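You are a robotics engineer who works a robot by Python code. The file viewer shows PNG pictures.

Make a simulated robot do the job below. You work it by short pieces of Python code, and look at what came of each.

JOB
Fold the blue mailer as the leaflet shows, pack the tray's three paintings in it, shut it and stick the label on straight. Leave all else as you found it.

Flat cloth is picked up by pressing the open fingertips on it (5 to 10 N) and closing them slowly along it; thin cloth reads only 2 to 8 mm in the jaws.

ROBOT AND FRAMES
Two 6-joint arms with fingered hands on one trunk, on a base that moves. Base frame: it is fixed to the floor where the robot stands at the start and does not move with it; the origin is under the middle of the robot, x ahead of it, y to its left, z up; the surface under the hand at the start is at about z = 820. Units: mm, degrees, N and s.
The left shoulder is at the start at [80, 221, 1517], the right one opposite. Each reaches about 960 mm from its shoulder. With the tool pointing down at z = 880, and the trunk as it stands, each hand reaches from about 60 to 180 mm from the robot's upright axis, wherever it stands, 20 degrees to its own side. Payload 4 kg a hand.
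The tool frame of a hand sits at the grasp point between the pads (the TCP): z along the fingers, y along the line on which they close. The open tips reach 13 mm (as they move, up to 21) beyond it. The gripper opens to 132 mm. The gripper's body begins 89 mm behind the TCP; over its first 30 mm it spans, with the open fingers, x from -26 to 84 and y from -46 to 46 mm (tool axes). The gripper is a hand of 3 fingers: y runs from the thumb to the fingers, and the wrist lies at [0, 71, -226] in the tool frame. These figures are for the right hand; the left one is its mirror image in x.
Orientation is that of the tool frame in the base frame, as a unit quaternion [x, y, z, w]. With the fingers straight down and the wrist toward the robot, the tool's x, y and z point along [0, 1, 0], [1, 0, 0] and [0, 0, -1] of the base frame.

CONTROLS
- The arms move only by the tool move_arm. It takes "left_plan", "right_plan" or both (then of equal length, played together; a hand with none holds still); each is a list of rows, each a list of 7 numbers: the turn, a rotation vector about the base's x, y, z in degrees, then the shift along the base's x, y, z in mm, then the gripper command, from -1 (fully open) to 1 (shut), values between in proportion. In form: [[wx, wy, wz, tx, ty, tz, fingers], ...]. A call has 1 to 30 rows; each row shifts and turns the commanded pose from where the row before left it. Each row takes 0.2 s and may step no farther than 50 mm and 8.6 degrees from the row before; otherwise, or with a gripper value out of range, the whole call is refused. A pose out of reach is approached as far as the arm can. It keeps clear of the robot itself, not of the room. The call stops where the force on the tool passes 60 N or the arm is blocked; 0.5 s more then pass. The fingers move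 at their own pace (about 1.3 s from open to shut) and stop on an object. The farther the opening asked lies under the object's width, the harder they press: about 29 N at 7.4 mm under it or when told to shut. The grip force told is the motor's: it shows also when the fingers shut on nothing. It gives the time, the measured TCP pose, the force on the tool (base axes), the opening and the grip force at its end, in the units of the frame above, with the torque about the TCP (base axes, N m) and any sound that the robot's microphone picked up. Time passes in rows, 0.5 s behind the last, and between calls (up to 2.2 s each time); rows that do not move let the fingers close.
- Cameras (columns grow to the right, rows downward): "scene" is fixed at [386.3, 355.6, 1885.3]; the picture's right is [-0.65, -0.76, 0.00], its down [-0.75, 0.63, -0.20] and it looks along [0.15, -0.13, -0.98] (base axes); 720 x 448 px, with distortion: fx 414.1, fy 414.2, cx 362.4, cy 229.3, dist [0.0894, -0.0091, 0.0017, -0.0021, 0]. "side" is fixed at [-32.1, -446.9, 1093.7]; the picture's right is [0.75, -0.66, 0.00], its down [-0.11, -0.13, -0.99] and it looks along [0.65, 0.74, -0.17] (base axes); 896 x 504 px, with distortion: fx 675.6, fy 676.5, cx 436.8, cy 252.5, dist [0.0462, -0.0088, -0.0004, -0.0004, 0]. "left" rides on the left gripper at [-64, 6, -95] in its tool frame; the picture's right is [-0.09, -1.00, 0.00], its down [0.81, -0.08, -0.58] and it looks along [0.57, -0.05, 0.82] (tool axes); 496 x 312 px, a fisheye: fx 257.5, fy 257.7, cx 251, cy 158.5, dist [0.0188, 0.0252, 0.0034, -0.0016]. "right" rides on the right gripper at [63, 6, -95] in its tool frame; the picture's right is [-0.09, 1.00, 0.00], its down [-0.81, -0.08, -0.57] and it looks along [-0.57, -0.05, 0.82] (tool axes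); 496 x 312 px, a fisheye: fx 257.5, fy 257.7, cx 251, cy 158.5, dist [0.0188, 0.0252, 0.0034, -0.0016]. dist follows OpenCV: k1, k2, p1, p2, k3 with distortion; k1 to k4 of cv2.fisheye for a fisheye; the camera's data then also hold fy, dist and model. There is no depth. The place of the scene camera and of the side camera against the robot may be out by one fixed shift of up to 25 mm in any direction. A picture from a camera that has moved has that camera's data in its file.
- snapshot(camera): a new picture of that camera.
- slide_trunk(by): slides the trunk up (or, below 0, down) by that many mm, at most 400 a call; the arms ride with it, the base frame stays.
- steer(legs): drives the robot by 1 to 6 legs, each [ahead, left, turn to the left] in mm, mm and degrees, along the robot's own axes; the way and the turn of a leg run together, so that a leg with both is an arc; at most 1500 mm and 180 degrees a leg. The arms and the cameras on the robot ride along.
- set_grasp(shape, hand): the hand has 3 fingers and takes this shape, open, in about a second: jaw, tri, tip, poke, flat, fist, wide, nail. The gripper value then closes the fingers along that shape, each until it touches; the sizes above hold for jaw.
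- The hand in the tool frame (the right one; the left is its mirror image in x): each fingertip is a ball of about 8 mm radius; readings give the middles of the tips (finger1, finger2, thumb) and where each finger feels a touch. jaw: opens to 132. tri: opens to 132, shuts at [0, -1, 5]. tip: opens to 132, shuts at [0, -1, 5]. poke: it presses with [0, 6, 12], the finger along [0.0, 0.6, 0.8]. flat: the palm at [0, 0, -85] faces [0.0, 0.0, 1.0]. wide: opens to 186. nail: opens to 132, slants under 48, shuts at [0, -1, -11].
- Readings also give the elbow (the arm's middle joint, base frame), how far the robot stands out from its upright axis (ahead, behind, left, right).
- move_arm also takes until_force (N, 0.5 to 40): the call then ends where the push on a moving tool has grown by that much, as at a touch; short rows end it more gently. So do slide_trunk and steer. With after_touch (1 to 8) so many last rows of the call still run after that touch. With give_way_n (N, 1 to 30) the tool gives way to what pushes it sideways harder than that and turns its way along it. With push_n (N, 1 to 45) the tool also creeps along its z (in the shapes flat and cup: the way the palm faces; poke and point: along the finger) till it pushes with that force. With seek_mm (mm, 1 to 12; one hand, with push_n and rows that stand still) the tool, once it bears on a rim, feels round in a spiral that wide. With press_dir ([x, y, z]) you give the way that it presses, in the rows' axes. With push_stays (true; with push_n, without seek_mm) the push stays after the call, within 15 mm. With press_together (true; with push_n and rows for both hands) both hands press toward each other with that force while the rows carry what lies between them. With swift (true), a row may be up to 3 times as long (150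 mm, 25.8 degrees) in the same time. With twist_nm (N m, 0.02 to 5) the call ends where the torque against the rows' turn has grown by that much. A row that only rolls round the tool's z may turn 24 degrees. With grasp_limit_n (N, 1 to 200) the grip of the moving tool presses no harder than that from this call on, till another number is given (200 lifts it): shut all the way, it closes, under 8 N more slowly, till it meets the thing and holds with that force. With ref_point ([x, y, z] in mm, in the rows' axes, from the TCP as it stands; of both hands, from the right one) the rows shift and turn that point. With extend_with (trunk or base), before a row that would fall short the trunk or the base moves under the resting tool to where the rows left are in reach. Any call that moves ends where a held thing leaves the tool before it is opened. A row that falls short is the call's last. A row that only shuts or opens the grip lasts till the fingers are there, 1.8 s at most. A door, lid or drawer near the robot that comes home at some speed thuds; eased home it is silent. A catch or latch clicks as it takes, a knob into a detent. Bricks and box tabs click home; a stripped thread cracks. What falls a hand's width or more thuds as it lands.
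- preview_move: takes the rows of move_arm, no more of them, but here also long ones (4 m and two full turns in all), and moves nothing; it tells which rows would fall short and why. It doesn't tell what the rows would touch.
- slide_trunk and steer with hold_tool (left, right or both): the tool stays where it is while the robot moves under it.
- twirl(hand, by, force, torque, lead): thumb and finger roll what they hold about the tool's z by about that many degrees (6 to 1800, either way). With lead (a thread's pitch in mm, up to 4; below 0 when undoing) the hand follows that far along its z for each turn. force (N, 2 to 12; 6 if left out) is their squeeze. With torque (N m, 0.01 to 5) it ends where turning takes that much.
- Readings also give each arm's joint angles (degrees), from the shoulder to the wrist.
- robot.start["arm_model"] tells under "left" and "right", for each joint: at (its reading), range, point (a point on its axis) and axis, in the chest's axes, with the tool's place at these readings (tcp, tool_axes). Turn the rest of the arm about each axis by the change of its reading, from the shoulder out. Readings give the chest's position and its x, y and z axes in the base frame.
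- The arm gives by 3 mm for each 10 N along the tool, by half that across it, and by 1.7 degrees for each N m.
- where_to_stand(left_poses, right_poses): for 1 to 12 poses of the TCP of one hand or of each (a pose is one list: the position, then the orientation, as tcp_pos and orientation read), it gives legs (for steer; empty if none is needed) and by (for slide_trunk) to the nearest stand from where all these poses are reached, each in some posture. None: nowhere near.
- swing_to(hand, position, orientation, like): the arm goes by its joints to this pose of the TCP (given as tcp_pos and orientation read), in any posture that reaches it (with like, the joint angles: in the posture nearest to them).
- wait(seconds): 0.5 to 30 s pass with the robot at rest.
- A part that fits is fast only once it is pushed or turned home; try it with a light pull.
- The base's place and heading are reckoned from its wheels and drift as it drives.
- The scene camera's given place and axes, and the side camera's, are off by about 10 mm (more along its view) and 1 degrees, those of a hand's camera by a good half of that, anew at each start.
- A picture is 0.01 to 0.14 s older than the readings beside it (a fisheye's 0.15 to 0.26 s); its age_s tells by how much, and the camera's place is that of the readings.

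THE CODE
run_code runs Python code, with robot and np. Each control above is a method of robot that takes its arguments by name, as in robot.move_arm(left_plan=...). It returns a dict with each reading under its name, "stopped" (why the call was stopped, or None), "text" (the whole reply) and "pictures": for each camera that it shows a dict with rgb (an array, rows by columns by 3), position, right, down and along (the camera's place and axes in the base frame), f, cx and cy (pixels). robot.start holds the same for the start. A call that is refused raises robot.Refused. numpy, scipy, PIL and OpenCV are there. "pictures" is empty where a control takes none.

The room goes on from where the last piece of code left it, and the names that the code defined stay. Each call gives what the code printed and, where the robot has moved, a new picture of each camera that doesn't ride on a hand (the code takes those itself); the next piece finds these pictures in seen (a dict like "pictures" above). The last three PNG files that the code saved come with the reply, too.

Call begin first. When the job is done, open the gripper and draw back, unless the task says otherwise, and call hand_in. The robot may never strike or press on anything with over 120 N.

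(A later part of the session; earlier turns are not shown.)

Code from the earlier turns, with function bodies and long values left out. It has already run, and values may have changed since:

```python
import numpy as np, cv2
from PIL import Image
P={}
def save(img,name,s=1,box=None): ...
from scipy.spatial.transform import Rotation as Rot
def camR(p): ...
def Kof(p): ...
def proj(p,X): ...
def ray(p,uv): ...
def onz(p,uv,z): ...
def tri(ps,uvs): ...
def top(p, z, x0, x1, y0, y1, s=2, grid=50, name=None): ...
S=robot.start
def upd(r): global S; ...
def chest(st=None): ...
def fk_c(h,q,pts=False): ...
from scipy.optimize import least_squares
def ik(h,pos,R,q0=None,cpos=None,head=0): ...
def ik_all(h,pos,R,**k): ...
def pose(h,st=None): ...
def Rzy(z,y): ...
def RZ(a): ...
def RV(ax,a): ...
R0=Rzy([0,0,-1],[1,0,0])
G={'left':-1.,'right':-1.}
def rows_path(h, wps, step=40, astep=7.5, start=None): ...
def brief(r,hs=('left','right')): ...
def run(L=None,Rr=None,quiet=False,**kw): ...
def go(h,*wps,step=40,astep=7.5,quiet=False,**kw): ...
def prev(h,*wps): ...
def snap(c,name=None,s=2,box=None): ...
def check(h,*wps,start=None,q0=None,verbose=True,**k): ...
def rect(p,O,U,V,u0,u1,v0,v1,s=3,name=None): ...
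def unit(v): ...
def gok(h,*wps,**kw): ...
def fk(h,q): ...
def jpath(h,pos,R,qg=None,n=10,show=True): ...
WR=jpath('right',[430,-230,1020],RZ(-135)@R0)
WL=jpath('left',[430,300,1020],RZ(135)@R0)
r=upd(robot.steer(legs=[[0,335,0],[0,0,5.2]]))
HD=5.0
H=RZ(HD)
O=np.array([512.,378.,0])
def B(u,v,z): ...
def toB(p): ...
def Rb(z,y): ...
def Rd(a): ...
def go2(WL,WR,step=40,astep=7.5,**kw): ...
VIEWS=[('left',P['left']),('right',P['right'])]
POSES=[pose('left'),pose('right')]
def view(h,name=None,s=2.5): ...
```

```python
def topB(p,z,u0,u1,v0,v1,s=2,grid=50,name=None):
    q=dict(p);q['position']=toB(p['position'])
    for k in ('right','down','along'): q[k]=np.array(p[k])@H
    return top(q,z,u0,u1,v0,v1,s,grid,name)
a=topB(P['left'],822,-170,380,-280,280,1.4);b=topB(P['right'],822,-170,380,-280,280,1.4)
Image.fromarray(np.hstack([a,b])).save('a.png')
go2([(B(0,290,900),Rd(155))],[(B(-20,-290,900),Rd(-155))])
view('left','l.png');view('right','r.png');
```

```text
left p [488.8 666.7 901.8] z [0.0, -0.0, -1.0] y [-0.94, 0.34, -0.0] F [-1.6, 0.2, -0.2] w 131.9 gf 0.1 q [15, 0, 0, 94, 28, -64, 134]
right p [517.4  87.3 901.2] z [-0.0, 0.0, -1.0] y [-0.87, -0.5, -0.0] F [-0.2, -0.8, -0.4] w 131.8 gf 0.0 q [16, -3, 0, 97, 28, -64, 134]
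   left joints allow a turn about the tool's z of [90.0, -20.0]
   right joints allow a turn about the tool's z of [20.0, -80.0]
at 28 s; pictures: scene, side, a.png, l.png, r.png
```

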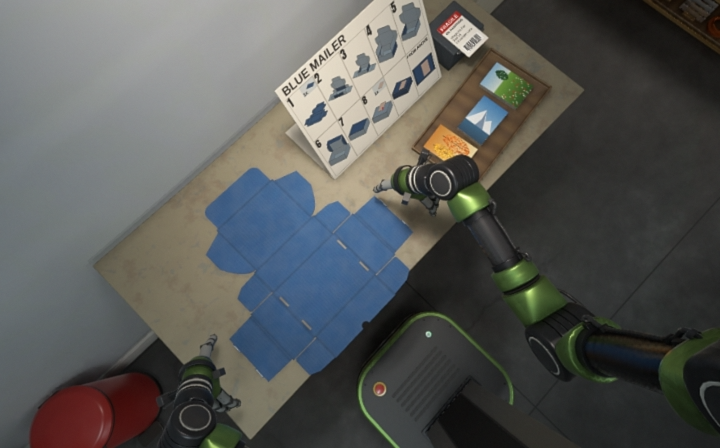

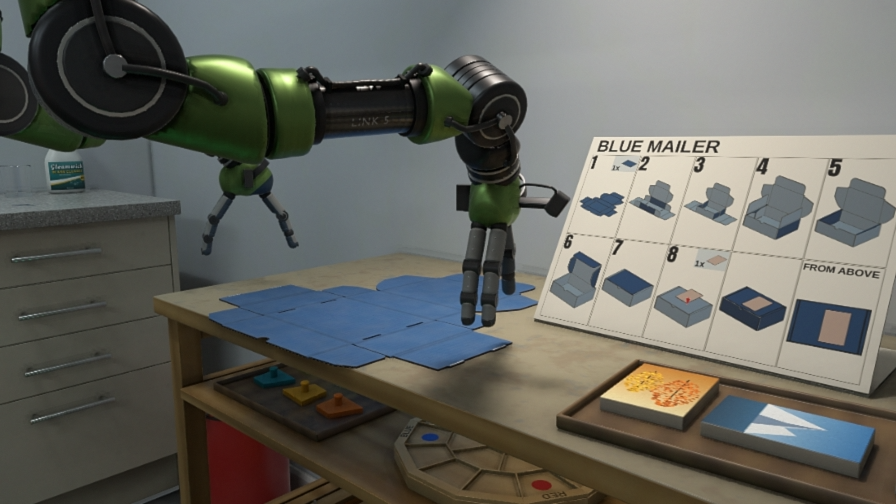

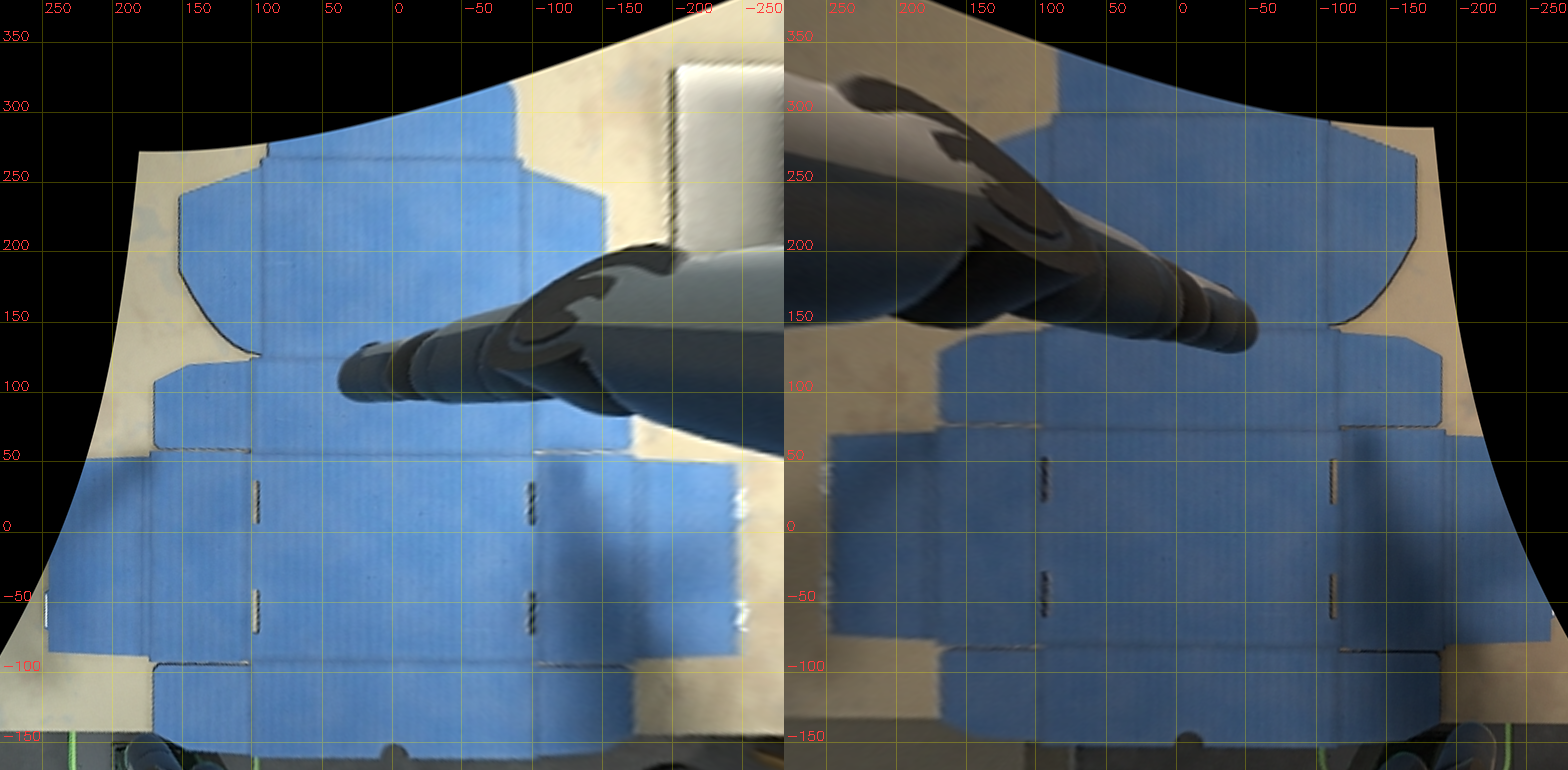

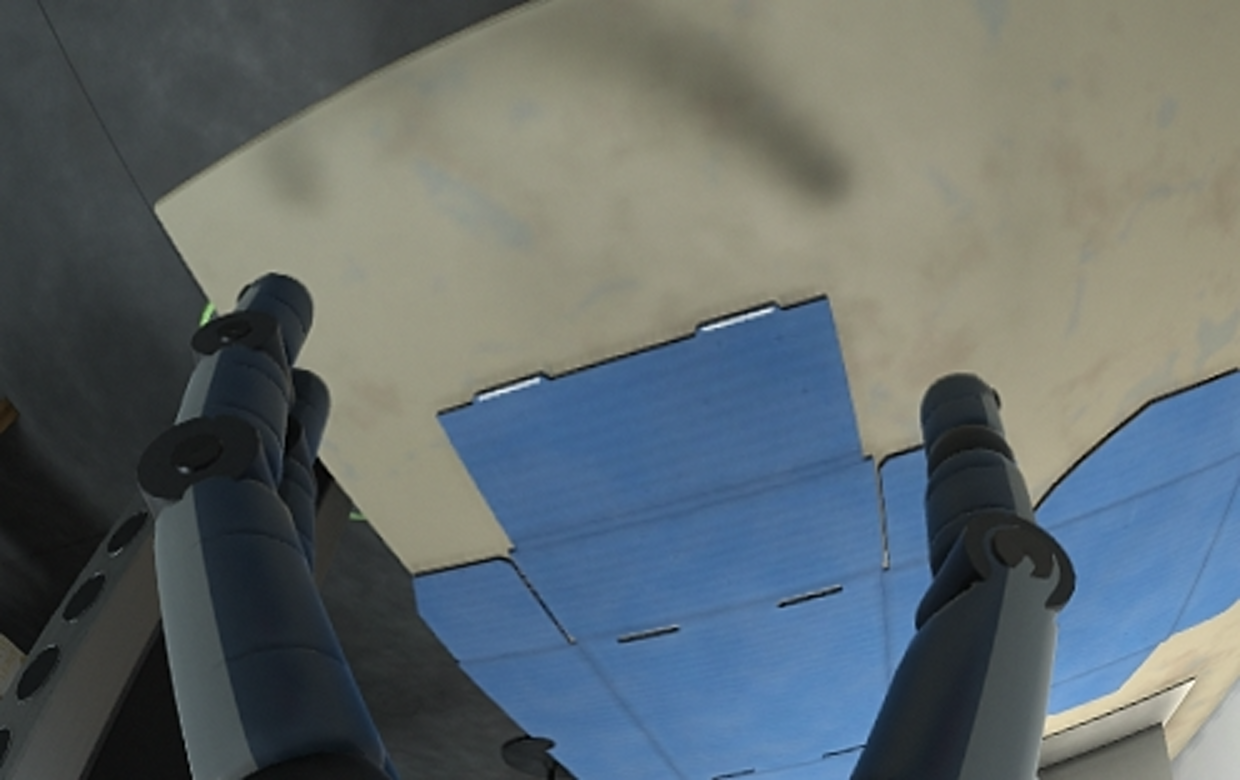

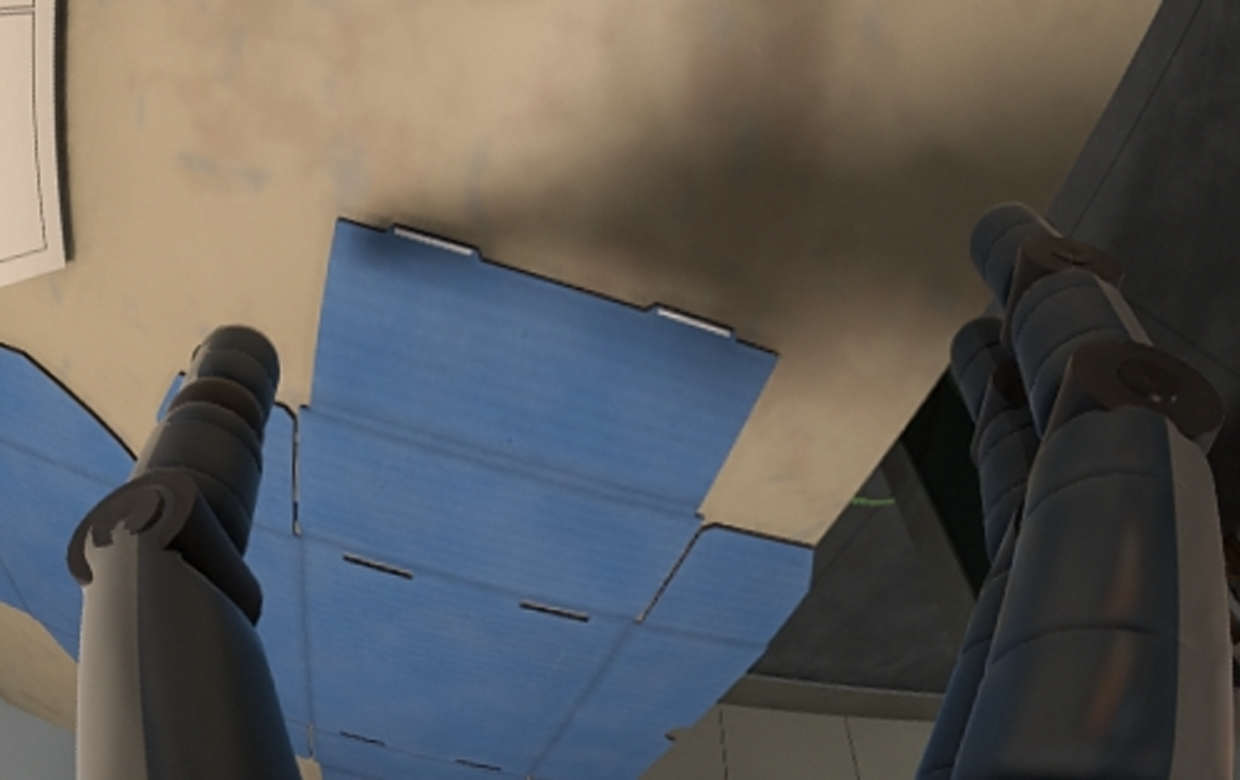

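```python
def tips(h,st=None):
    st=st or S
    p,R=pose(h,st);return p+np.array(st[h+'_fingertips'])@R.T
r=go2([(B(0,300,850),None,1.,8)],[(B(-20,-295,850),None,1.,8)])
print(S['left_fingertips'],S['right_fingertips'])
for h in ('left','right'):
    p,R=pose(h)
    r=go(h,(p-[0,0,25],R),step=2,until_force=3)
    print(tips(h));view(h,h[0]+'.png')
print(r['text'])
```

```text
left p [483.8 677.7 850.9] z [0.0, 0.0, -1.0] y [-0.94, 0.34, -0.0] F [-0.6, -0.7, -0.2] w 79.4 gf 0.1 q [17, 1, 0, 84, 31, -57, 128]
right p [516.7  82.4 849.5] z [-0.0, 0.0, -1.0] y [-0.87, -0.5, 0.0] F [0.4, 0.2, 1.1] w 81.1 gf 0.1 q [16, -2, 0, 88, 30, -57, 129]
   left joints allow a turn about the tool's z of [120.0, -30.0]
   right joints allow a turn about the tool's z of [30.0, -110.0]
[[-12.6, 47.3, 4.4], [12.0, 46.3, 4.8], [0.0, -48.2, 4.8]] [[11.9, 47.5, 5.9], [-11.6, 48.0, 5.9], [0.9, -48.6, 4.7]]
left p [484.6 677.9 834.4] z [0.0, 0.0, -1.0] y [-0.94, 0.34, -0.0] F [-0.1, 1.0, -0.4] w 0.2 gf 28.7 q [17, 2, 0, 81, 32, -55, 126]
STOPPED stopped in row 11 (left hand): the force on the tool changed by as much as was asked; the commanded pose now lies on the row's line, as far along as the tool got
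   left joints allow a turn about the tool's z of [320.0, -30.0]
   stopped in row 11 (left hand) the force on the tool changed by as much as was asked; the commanded pose now lies on the row's line, as far along as the tool got
[[487.6 689.5 831.2]
 [479.3 667.  830.7]
 [482.4 678.8 834.9]]
right p [517.   83.3 832. ] z [-0.0, -0.0, -1.0] y [-0.87, -0.5, 0.0] F [-0.3, 0.4, -0.3] w 0.0 gf 28.4 q [16, -2, 0, 84, 31, -54, 127]
STOPPED stopped in row 12 (right hand): the force on the tool changed by as much as was asked; the commanded pose now lies on the row's line, as far along as the tool got
   right joints allow a turn about the tool's z of [30.0, -130.0]
   stopped in row 12 (right hand) the force on the tool changed by as much as was asked; the commanded pose now lies on the row's line, as far along as the tool got
[[521.7  72.4 830.6]
 [510.3  93.3 830.3]
 [515.4  82.1 832.6]]
clock: 36.2
left_tcp_pos: [485.2, 679.6, 834.7]
left_orientation: [-0.574, 0.819, 0.0, 0.002]
left_force: [-1.4, -0.5, -0.9]
left_wrist_torque: [0.03, -0.01, -0.02]
left_grip_width: 0.2
left_grasp_force: 28.7
left_shape: jaw
left_fingertips: [[-11.9, 1.1, 3.2], [12.1, 1.3, 3.7], [-0.1, 2.4, -0.5]]
left_joint angles: [17.0, 1.7, 0.0, 80.9, 31.6, -54.8, 125.9]
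left_elbow: [102.8, 576.3, 1140.9]
right_tcp_pos: [517.0, 83.3, 832.0]
right_orientation: [0.866, -0.501, 0.0, 0.001]
right_force: [-0.3, 0.4, -0.3]
right_wrist_torque: [-0.02, 0.01, 0.0]
right_grip_width: 0.0
right_grasp_force: 28.4
right_shape: jaw
right_fingertips: [[11.8, 1.4, 1.4], [-12.0, 0.8, 1.7], [0.2, 2.0, -0.6]]
right_joint angles: [16.2, -1.8, 0.0, 84.2, 31.3, -54.4, 126.8]
right_elbow: [125.0, 108.8, 1143.4]
right joints allow a turn about the tool's z of: [30.0, -130.0]
trunk travel left (down, up): [-770.0, 70.0]
robot x, y, heading: [1.8, 329.4, 5.0]
stands out: [564.0, 290.0, 395.0, 384.0]
chest position: [3.3, 330.9, 1516.6]
chest axes: [[0.9961, 0.0885, -0.0022], [-0.0885, 0.9961, 0.0], [0.0022, 0.0002, 1.0]]
stopped in row 12 (right hand): the force on the tool changed by as much as was asked; the commanded pose now lies on the row's line, as far along as the tool got
at 36 s; pictures: scene, side, l.png, r.png
```

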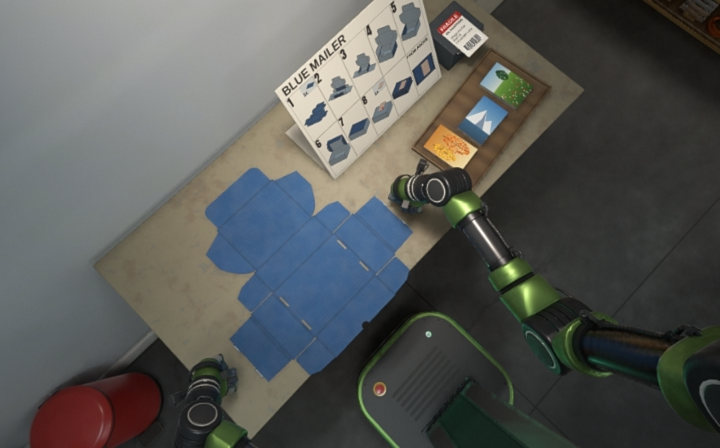

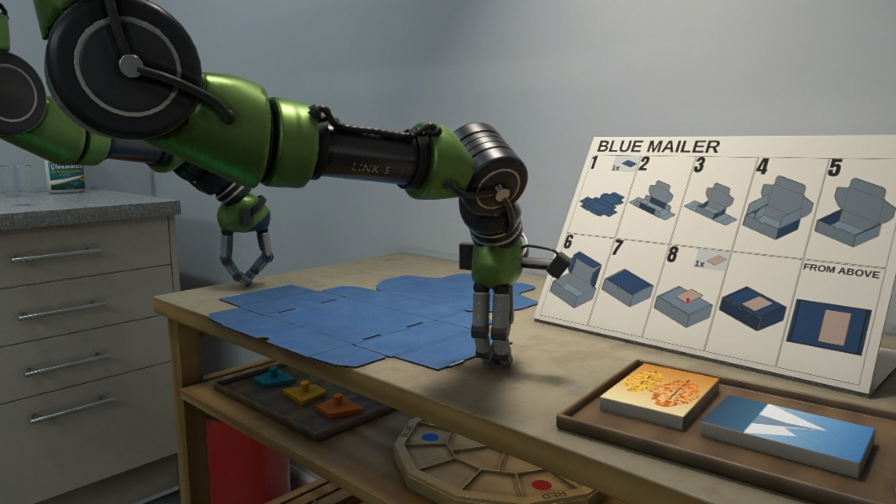

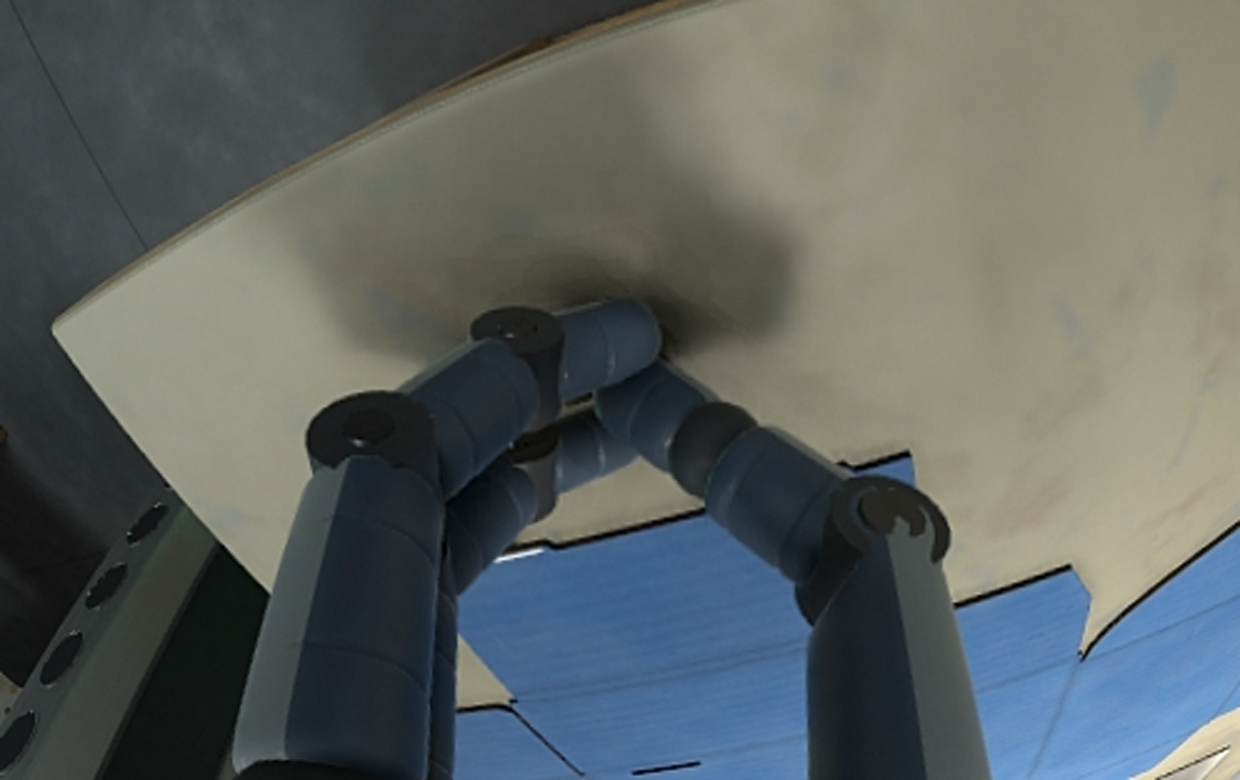

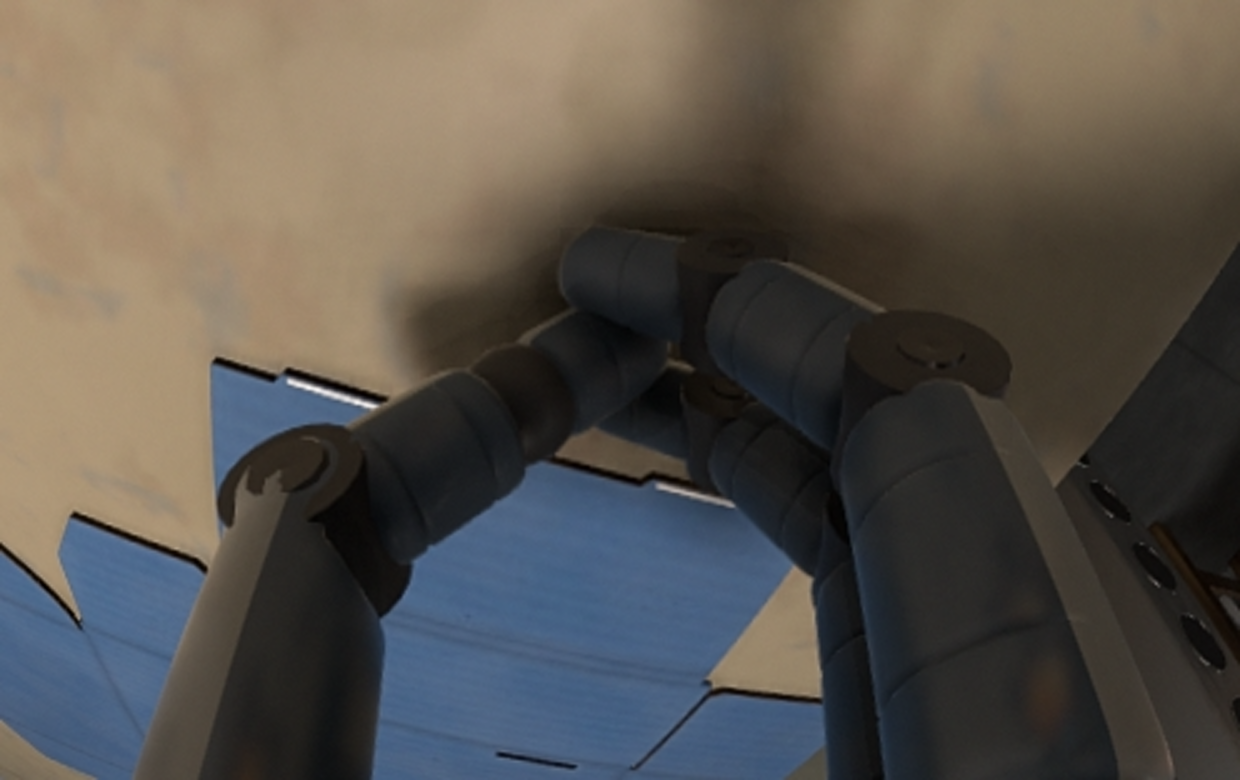

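```python
go2([(B(0,300,900),None,1.)],[(B(-20,-295,900),None,1.),(B(-60,-330,930),Rd(-50),1.)] ) if check('right',(B(-20,-295,900),None,1.),(B(-60,-330,930),Rd(-50),1.))[0]<1 else None
def shape(h,s):
    r=upd(robot.set_grasp(shape=s,hand=h));G[h]=-1.;return r
def grip(h,g,n=1,**kw):
    rows=[[0]*6+[g]]*n
    return run(rows if h=='left' else None,rows if h=='right' else None,quiet=True,**kw)
```

```text
right maxerr 57.6 at 12/13 min [  16.   -3.   90.   23. -115.   41.] max [ 23.   7.  98.  40. -60. 134.] end [  19.    2.   94.   23. -115.   41.] jump 10.0
at 36 s; pictures: none, as the robot has not moved
```

```python
go2([(B(0,300,900),None,-1.),(B(-80,100,900),Rd(135),-1.)],[(B(-20,-295,900),None,-1.),(B(-20,-400,1030),Rd(-150),-1.)])
gok('left',(B(-80,-130,900),Rd(135),-1.))
def handpic(h='left',s=3.2):
    p,R=pose(h);q=snap('side');uv=proj(q,p-R[:,2]*50)[0].astype(int)
    im=q['rgb'][uv[1]-70:uv[1]+75,uv[0]-75:uv[0]+95]
    return cv2.resize(im,None,fx=s,fy=s,interpolation=cv2.INTER_CUBIC)
ims=[]
for sh,gs in [('nail',[-1,0.3,0.7,1]),('poke',[-1]),('flat',[-1]),('tip',[0.85]),('jaw',[0.85])]:
    shape('left',sh)
    for g in gs:
        if g>-1: grip('left',g,1);upd(robot.wait(seconds=1))
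        print(sh,g,S['left_grip_width'],S['left_fingertips']);ims.append(handpic(s=2.3))
Image.fromarray(np.vstack([np.hstack(ims[:4]),np.hstack(ims[4:])])).save('a.png')
```

```text
left p [423.9 470.5 901.6] z [-0.0, 0.0, -1.0] y [-0.77, 0.64, 0.0] F [-1.3, 0.0, -0.6] w 131.5 gf 0.1 q [-13, -11, 0, 105, 23, -60, 143]
right p [ 526.7  -23.1 1028.9] z [0.0, 0.0, -1.0] y [-0.82, -0.57, -0.0] F [-0.1, 0.0, 0.5] w 131.8 gf 0.1 q [31, 7, 0, 108, 34, -92, 127]
   left joints allow a turn about the tool's z of [90.0, -20.0]
   right joints allow a turn about the tool's z of [40.0, -40.0]
left maxerr 14.9 at 5/6 min [-42.  -9.  87.   6. -59. 150.] max [-19.   6. 104.  19. -53. 172.] end [-42.   6.  87.   7. -53. 172.] jump 7.0
Traceback (most recent call last):
  File "code20", line 3, in <module>
    gok('left',(B(-80,-130,900),Rd(135),-1.))
    ~~~^^^^^^^^^^^^^^^^^^^^^^^^^^^^^^^^^^^^^^
  File "code13", line 5, in gok
    check(h,*wps);raise RuntimeError('path out of reach, not run')
                  ^^^^^^^^^^^^^^^^^^^^^^^^^^^^^^^^^^^^^^^^^^^^^^^^
RuntimeError: path out of reach, not run
at 38 s; pictures: scene, side
```

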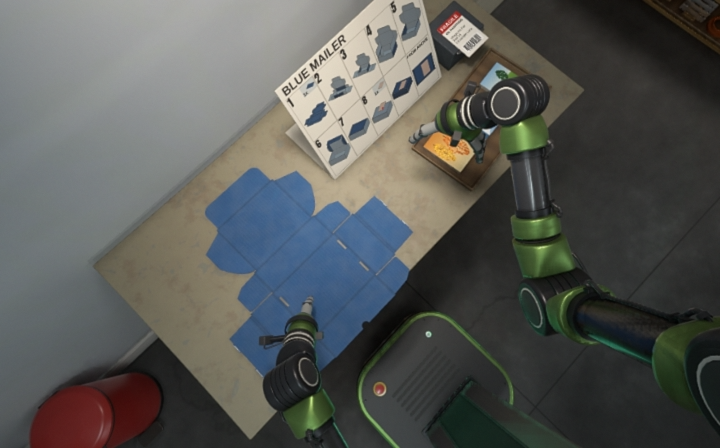

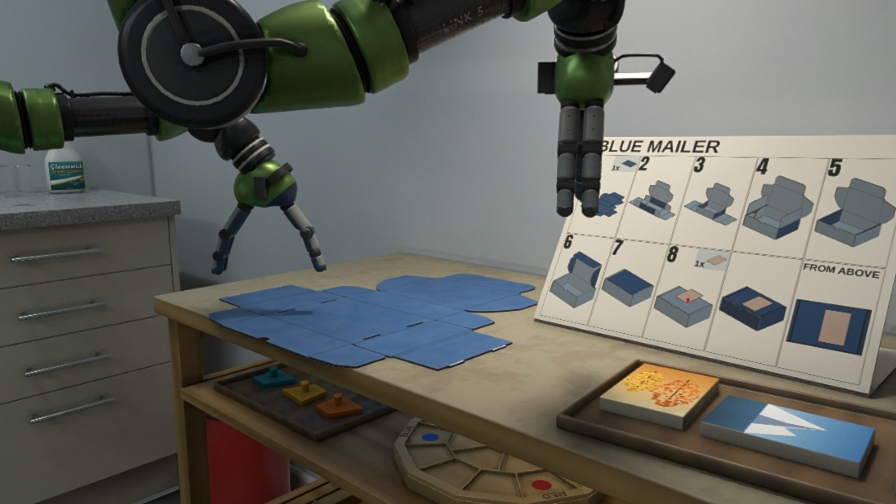

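```python
view('left');view('right')
gok('left',(B(-80,-130,900),Rd(122),-1.))
view('left')
def handpic(h='left',s=3.2):
    p,R=pose(h);q=snap('side');uv=proj(q,p-R[:,2]*50)[0].astype(int)
    im=q['rgb'][uv[1]-70:uv[1]+75,uv[0]-75:uv[0]+95]
    return cv2.resize(im,None,fx=s,fy=s,interpolation=cv2.INTER_CUBIC)
ims=[];ims2=[]
for sh,gs in [('nail',[-1,0.3,0.7,1]),('poke',[-1]),('flat',[-1]),('tip',[0.85]),('jaw',[0.85])]:
    shape('left',sh)
    for g in gs:
        if g>-1: grip('left',g,1);upd(robot.wait(seconds=1))
        print(sh,g,S['left_grip_width'],S['left_fingertips']);ims.append(handpic(s=2.3));ims2.append(snap('left')['rgb'])
Image.fromarray(np.vstack([np.hstack(ims[:4]),np.hstack(ims[4:])])).save('a.png')
Image.fromarray(np.vstack([np.hstack(ims2[:3]),np.hstack(ims2[3:6]),np.hstack(ims2[5:])])).save('b.png')
```

```text
left p [442.7 240.1 897.6] z [-0.0, -0.0, -1.0] y [-0.6, 0.8, 0.0] F [-1.0, 0.4, 0.8] w 131.5 gf 0.0 q [-43, 7, 0, 85, 12, -54, 160]
   left joints allow a turn about the tool's z of [130.0, 0.0]
nail -1 131.5 [[-12.4, 73.6, 4.0], [11.7, 74.1, 5.3], [0.0, -75.2, 3.9]]
nail 0.3 46.0 [[-12.0, 31.6, -11.4], [12.4, 31.8, -10.8], [0.5, -31.9, -12.2]]
nail 0.7 19.8 [[-12.3, 18.2, -10.7], [11.9, 16.4, -11.1], [0.1, -19.1, -12.5]]
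nail 1 0.0 [[-11.7, 2.7, -10.9], [12.6, 2.3, -11.0], [0.0, -1.9, -13.6]]
poke -1 0.0 [[-11.5, 13.5, -21.1], [11.9, 11.9, -22.1], [0.1, 26.1, -13.0]]
flat -1 0.0 [[-11.7, 13.2, 13.3], [12.3, 12.6, 14.5], [0.1, 21.5, 1.6]]
tip 0.85 8.6 [[-11.8, 12.0, 4.8], [12.3, 13.0, 5.4], [-0.1, -14.3, 3.9]]
jaw 0.85 10.8 [[-12.0, 12.0, 5.1], [12.0, 12.2, 5.0], [-0.4, -14.3, 4.5]]
at 63 s; pictures: scene, side, a.png, b.png
```

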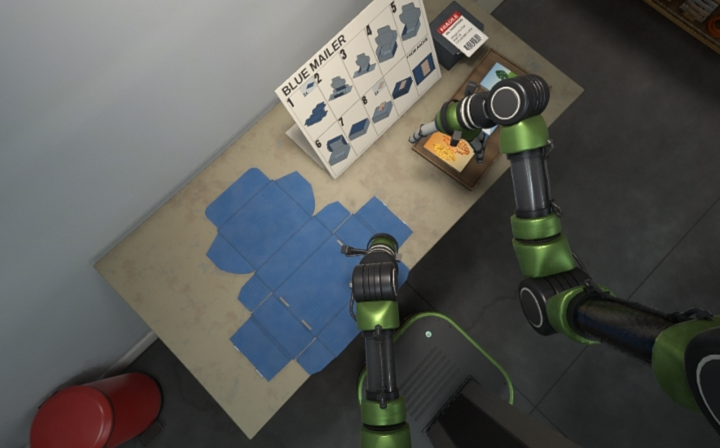

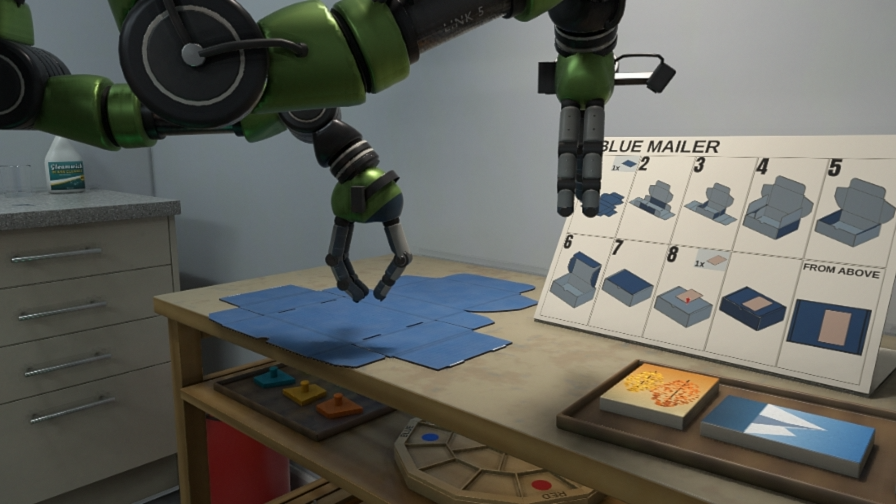

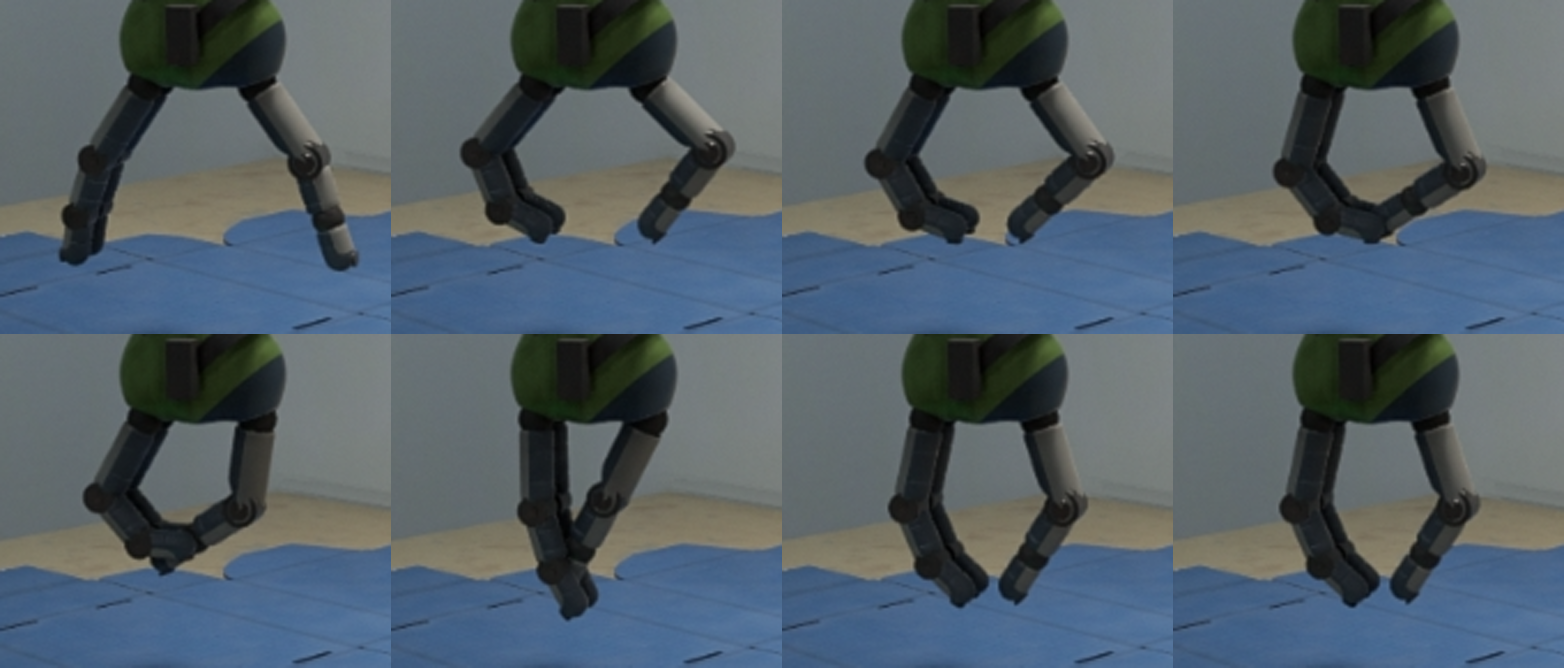

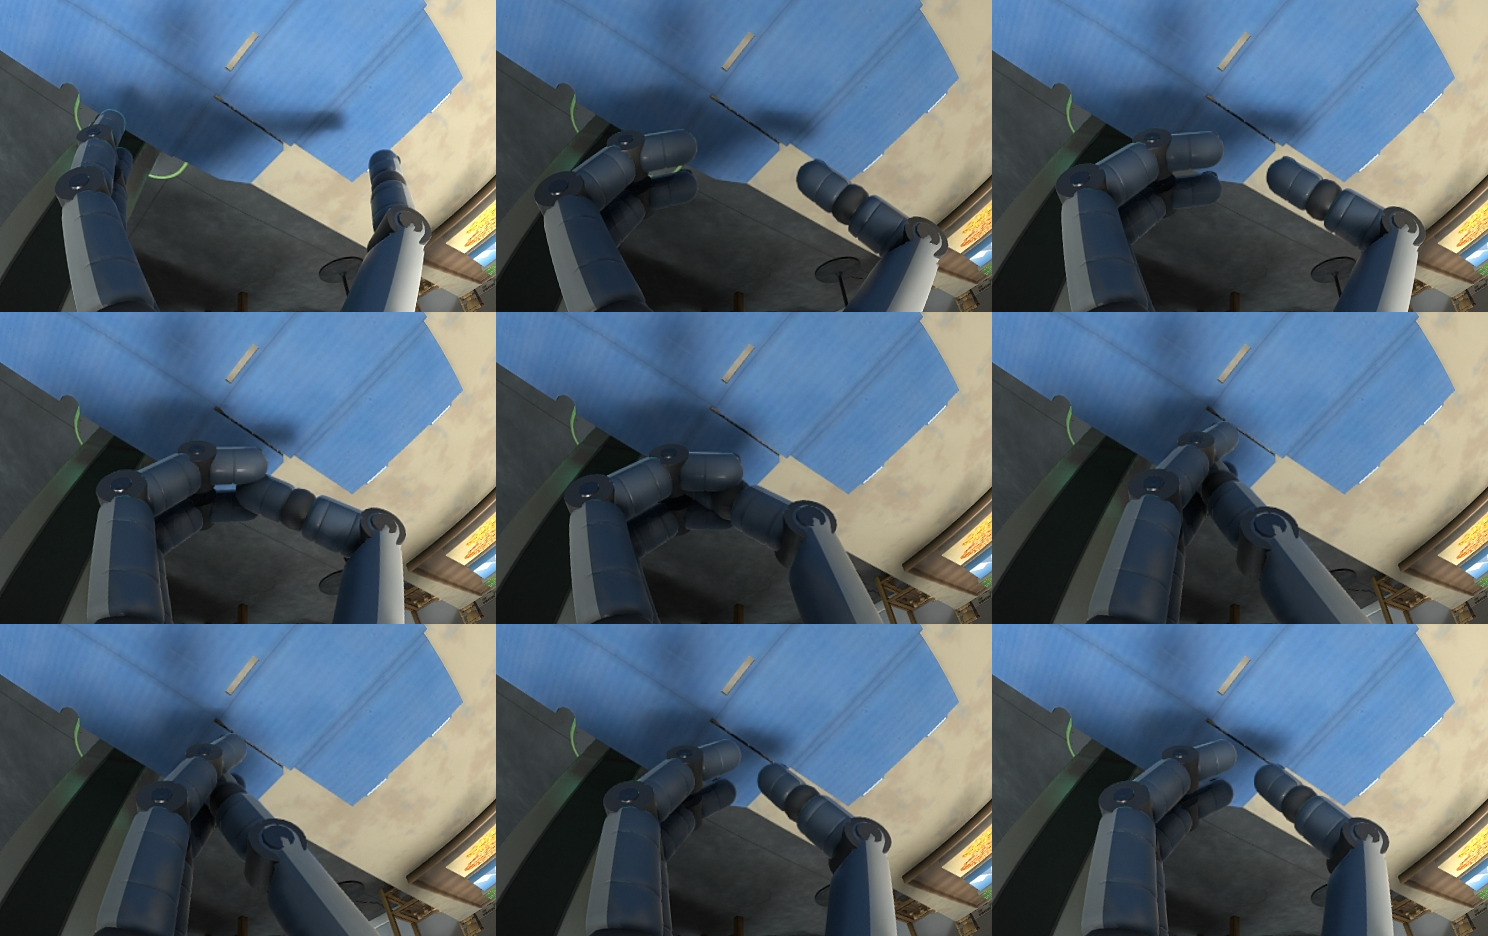

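```python
shape('left','jaw')
def tilt(a,ax,t): return H@RV(ax,t)@RZ(a)@R0
for w in [(B(-60,-60,980),Rd(122)),(B(80,20,1000),tilt(90,[0,1,0],-25)),(B(200,60,960),tilt(90,[0,1,0],-35)),(B(120,100,980),tilt(120,[1,0,0],-15)),(B(40,60,1000),tilt(150,[1,0,0],15)),(B(-20,330,1020),Rd(150))]:
    try:
        gok('left',w,quiet=True);upd(robot.wait(seconds=0.5));view('left')
    except RuntimeError as e: print(e)
for w in [(B(-60,60,980),Rd(-122)),(B(80,-20,1000),tilt(-90,[0,1,0],-25)),(B(160,0,960),tilt(-90,[0,1,0],-35)),(B(100,-60,980),tilt(-120,[1,0,0],15)),(B(40,-60,1000),tilt(-150,[1,0,0],-15)),(B(-20,-330,1020),Rd(-150))]:
    try:
        gok('right',w,quiet=True);upd(robot.wait(seconds=0.5));view('right')
    except RuntimeError as e: print(e)
print(len(VIEWS))
ims=[topB(p,823,-170,380,-280,280,0.5,0) for h,p in VIEWS]
while len(ims)%6: ims.append(ims[0]*0)
Image.fromarray(np.vstack([np.hstack(ims[i:i+6]) for i in range(0,len(ims),6)])).save('a.png')
```

```text
23
at 92 s; pictures: scene, side, a.png
```

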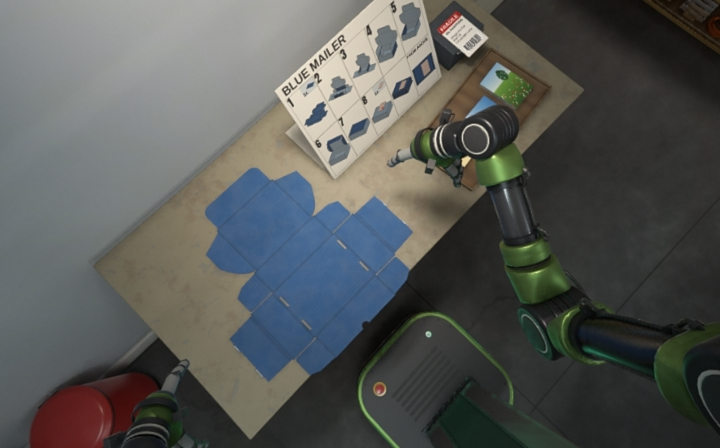

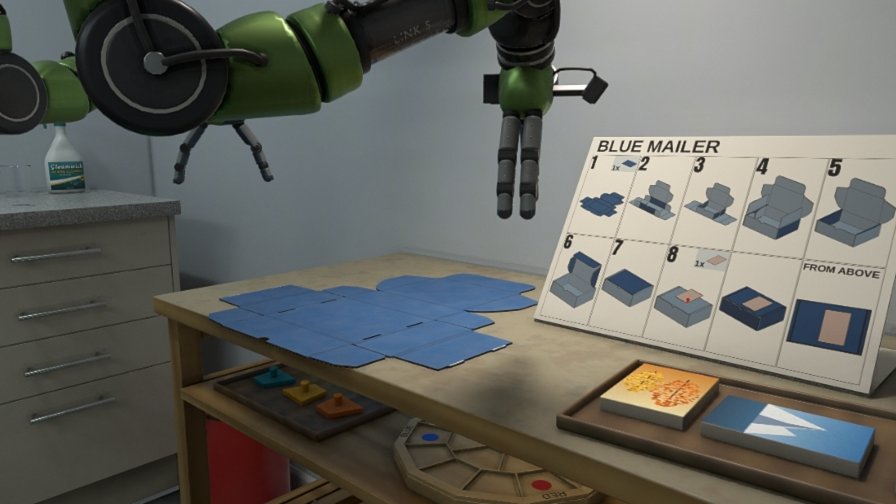

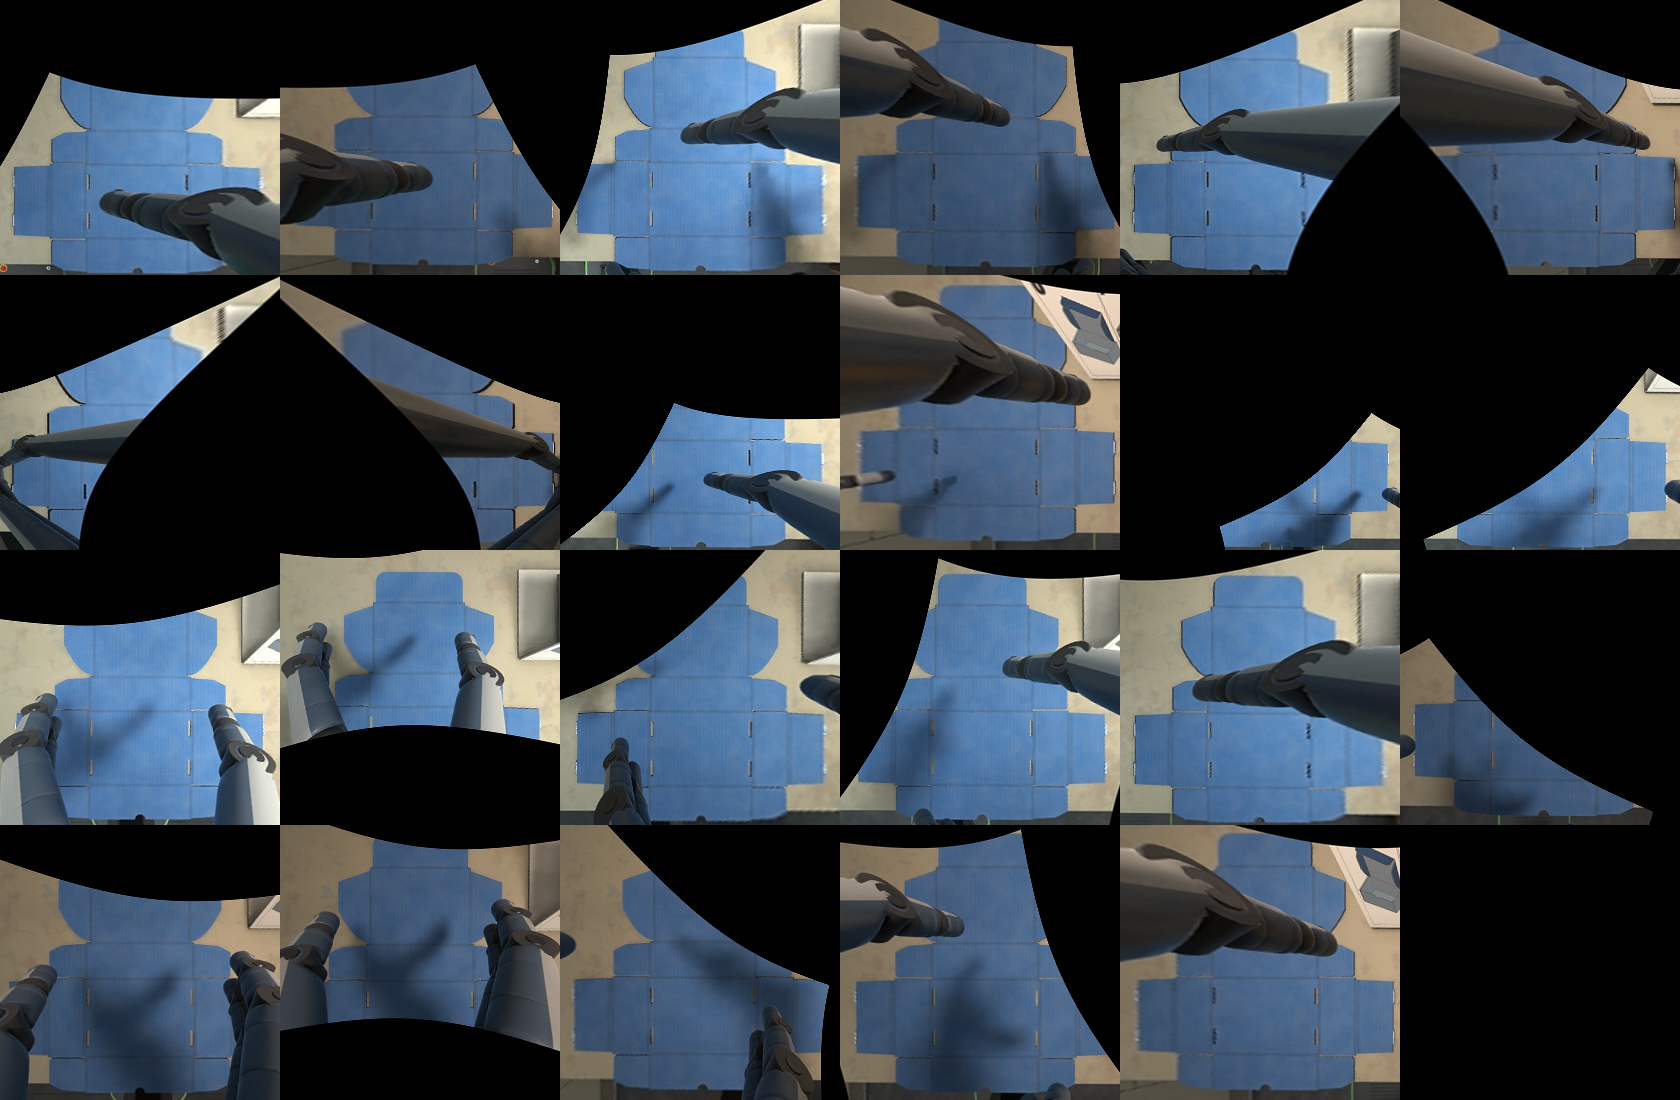

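```python
ZT=821.;ZC=823.
SC0=seen['scene'];SD0=seen['side']
CAL={k:np.zeros(6) for k in ('left','right','scene','side')}
def corr(p,c,x=None):
    x=CAL[c] if x is None else x
    R=camR(p);q=dict(p)
    q['position']=np.array(p['position'])+x[:3]@R
    R2=Rot.from_rotvec(np.radians(x[3:])).as_matrix()@R
    q['right'],q['down'],q['along']=R2
    return q
def blue(im):
    im=im.astype(np.float32);b=(im[...,2]-im[...,0])/(im.sum(-1)+20);return np.clip((b-0.02)/0.2,0,1)
ALLV=VIEWS+[('scene',SC0),('side',SD0)]
s=2;u0,u1,v0,v1=-190,400,-300,300
REF=blue(topB(SC0,ZC,u0,u1,v0,v1,s,0))
refb=(REF>0.5).astype(np.float32)
cs=cv2.goodFeaturesToTrack(cv2.GaussianBlur(REF,(0,0),3),45,0.03,30,blockSize=15)[:,0]
FE=np.array([[u1-c[1]/s,v1-c[0]/s] for c in cs if 40<c[0]<1160 and 40<c[1]<1140])
FE=FE[FE[:,0]>-125]
im=topB(SC0,ZC,u0,u1,v0,v1,s,0)
for f in FE: cv2.circle(im,(int((v1-f[1])*s),int((u1-f[0])*s)),5,(255,0,0),2)
def match(REF,FE,FE3,sr):
    obs=[]
    for i,(c,p) in enumerate(ALLV):
        pc=corr(p,c);raw=topB(pc,ZC,u0,u1,v0,v1,s,0);I=blue(raw)
        for j,f in enumerate(FE):
            cx,cy=int(round((v1-f[1])*s)),int(round((u1-f[0])*s));w=24
            T=REF[cy-w:cy+w+1,cx-w:cx+w+1]
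            gx,gy=int(round((v1-FE3[j][1])*s)),int(round((u1-FE3[j][0])*s))
            if min(gx,gy)<w+sr or gx+w+sr>=I.shape[1] or gy+w+sr>=I.shape[0]: continue
            A=I[gy-w-sr:gy+w+sr+1,gx-w-sr:gx+w+sr+1]
            M=cv2.matchTemplate(A,T,cv2.TM_CCOEFF_NORMED);_,mx,_,l=cv2.minMaxLoc(M)
            if mx<0.88 or min(l)==0 or max(l)==2*sr: continue
            X=B(u1-(gy+l[1]-sr)/s,v1-(gx+l[0]-sr)/s,ZC)
            if raw[gy+l[1]-sr-w:gy+l[1]-sr+w,gx+l[0]-sr-w:gx+l[0]-sr+w].sum(-1).min()==0: continue
            obs.append((i,j,proj(pc,X)[0]))
    return obs
FE3=FE.copy();names=['left','right','scene','side']
for it,sr in enumerate([50,16,10]):
    obs=match(REF,FE,FE3,sr)
    by={}
    for i,j,uv in obs: by.setdefault(i,[]).append((j,uv))
    def res(x):
        out=[];F=x[24:].reshape(-1,2);X=O+np.c_[F,np.zeros(len(F))]@H.T+[0,0,ZC]
        for i,l in by.items():
            c,p=ALLV[i];k=names.index(c);pc=corr(p,c,x[6*k:6*k+6])
            out.append(((proj(pc,X[[j for j,_ in l]])-np.array([u for _,u in l]))*(2 if k>1 else 1)).ravel())
        pri=x[:24]/np.r_[[8]*3,[1]*3,[8]*3,[1]*3,[20]*3,[1.5]*3,[20]*3,[1.5]*3]
        return np.concatenate(out+[pri,(F-FE).ravel()/100])
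    r=least_squares(res,np.r_[np.concatenate([CAL[n] for n in names]),FE3.ravel()],loss='soft_l1',f_scale=1,max_nfev=30)
    for k,n in enumerate(names): CAL[n]=r.x[6*k:6*k+6]
    FE3=r.x[24:].reshape(-1,2)
    print(len(obs),np.median(np.abs(r.fun)),np.sqrt(np.mean(r.fun**2)),{n:np.round(CAL[n],2).tolist() for n in names})
print((FE3-FE).mean(0))
st=np.stack([topB(corr(p,c),ZC,u0,u1,v0,v1,2.5,0) for c,p in VIEWS if c=='left']).astype(np.float32)
st[st.sum(-1)<200]=np.nan
med=np.nan_to_num(np.nanmedian(st,0)).astype(np.uint8);MED=med.copy()
for u in range(-150,400,50): cv2.line(med,(0,int((u1-u)*2.5)),(15,int((u1-u)*2.5)),(255,0,0),1);cv2.putText(med,str(u),(16,int((u1-u)*2.5)),0,.5,(255,0,0))
Image.fromarray(med).save('a.png')
```

```text
410 0.3813096768631965 2.5735958060656183 {'left': [0.08, -1.24, -12.05, -0.06, -0.44, -0.19], 'right': [2.88, 6.45, 7.88, 0.54, -0.36, 0.0], 'scene': [2.73, -3.9, -2.19, 0.61, -0.46, -0.42], 'side': [-7.3, -2.11, -16.49, 0.36, 0.46, -0.38]}
428 0.36845558544422374 0.8027130129552096 {'left': [0.08, -1.89, -12.23, 0.04, -0.42, -0.16], 'right': [3.03, 6.39, 7.6, 0.55, -0.37, -0.01], 'scene': [6.86, -1.63, -2.53, 0.49, -0.25, -0.45], 'side': [-3.28, 0.76, -12.55, 0.23, 0.66, -0.42]}
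426 0.35187391921083133 0.6824873855799207 {'left': [0.08, -1.64, -12.22, 0.0, -0.41, -0.16], 'right': [3.07, 6.43, 7.67, 0.56, -0.37, -0.01], 'scene': [6.85, -5.27, -2.68, 0.69, -0.26, -0.45], 'side': [-3.68, 0.64, -12.53, 0.24, 0.65, -0.43]}
[-11.3  -2.4]
code23:58: RuntimeWarning: All-NaN slice encountered
  med=np.nan_to_num(np.nanmedian(st,0)).astype(np.uint8);MED=med.copy()
at 92 s; pictures: a.png
```

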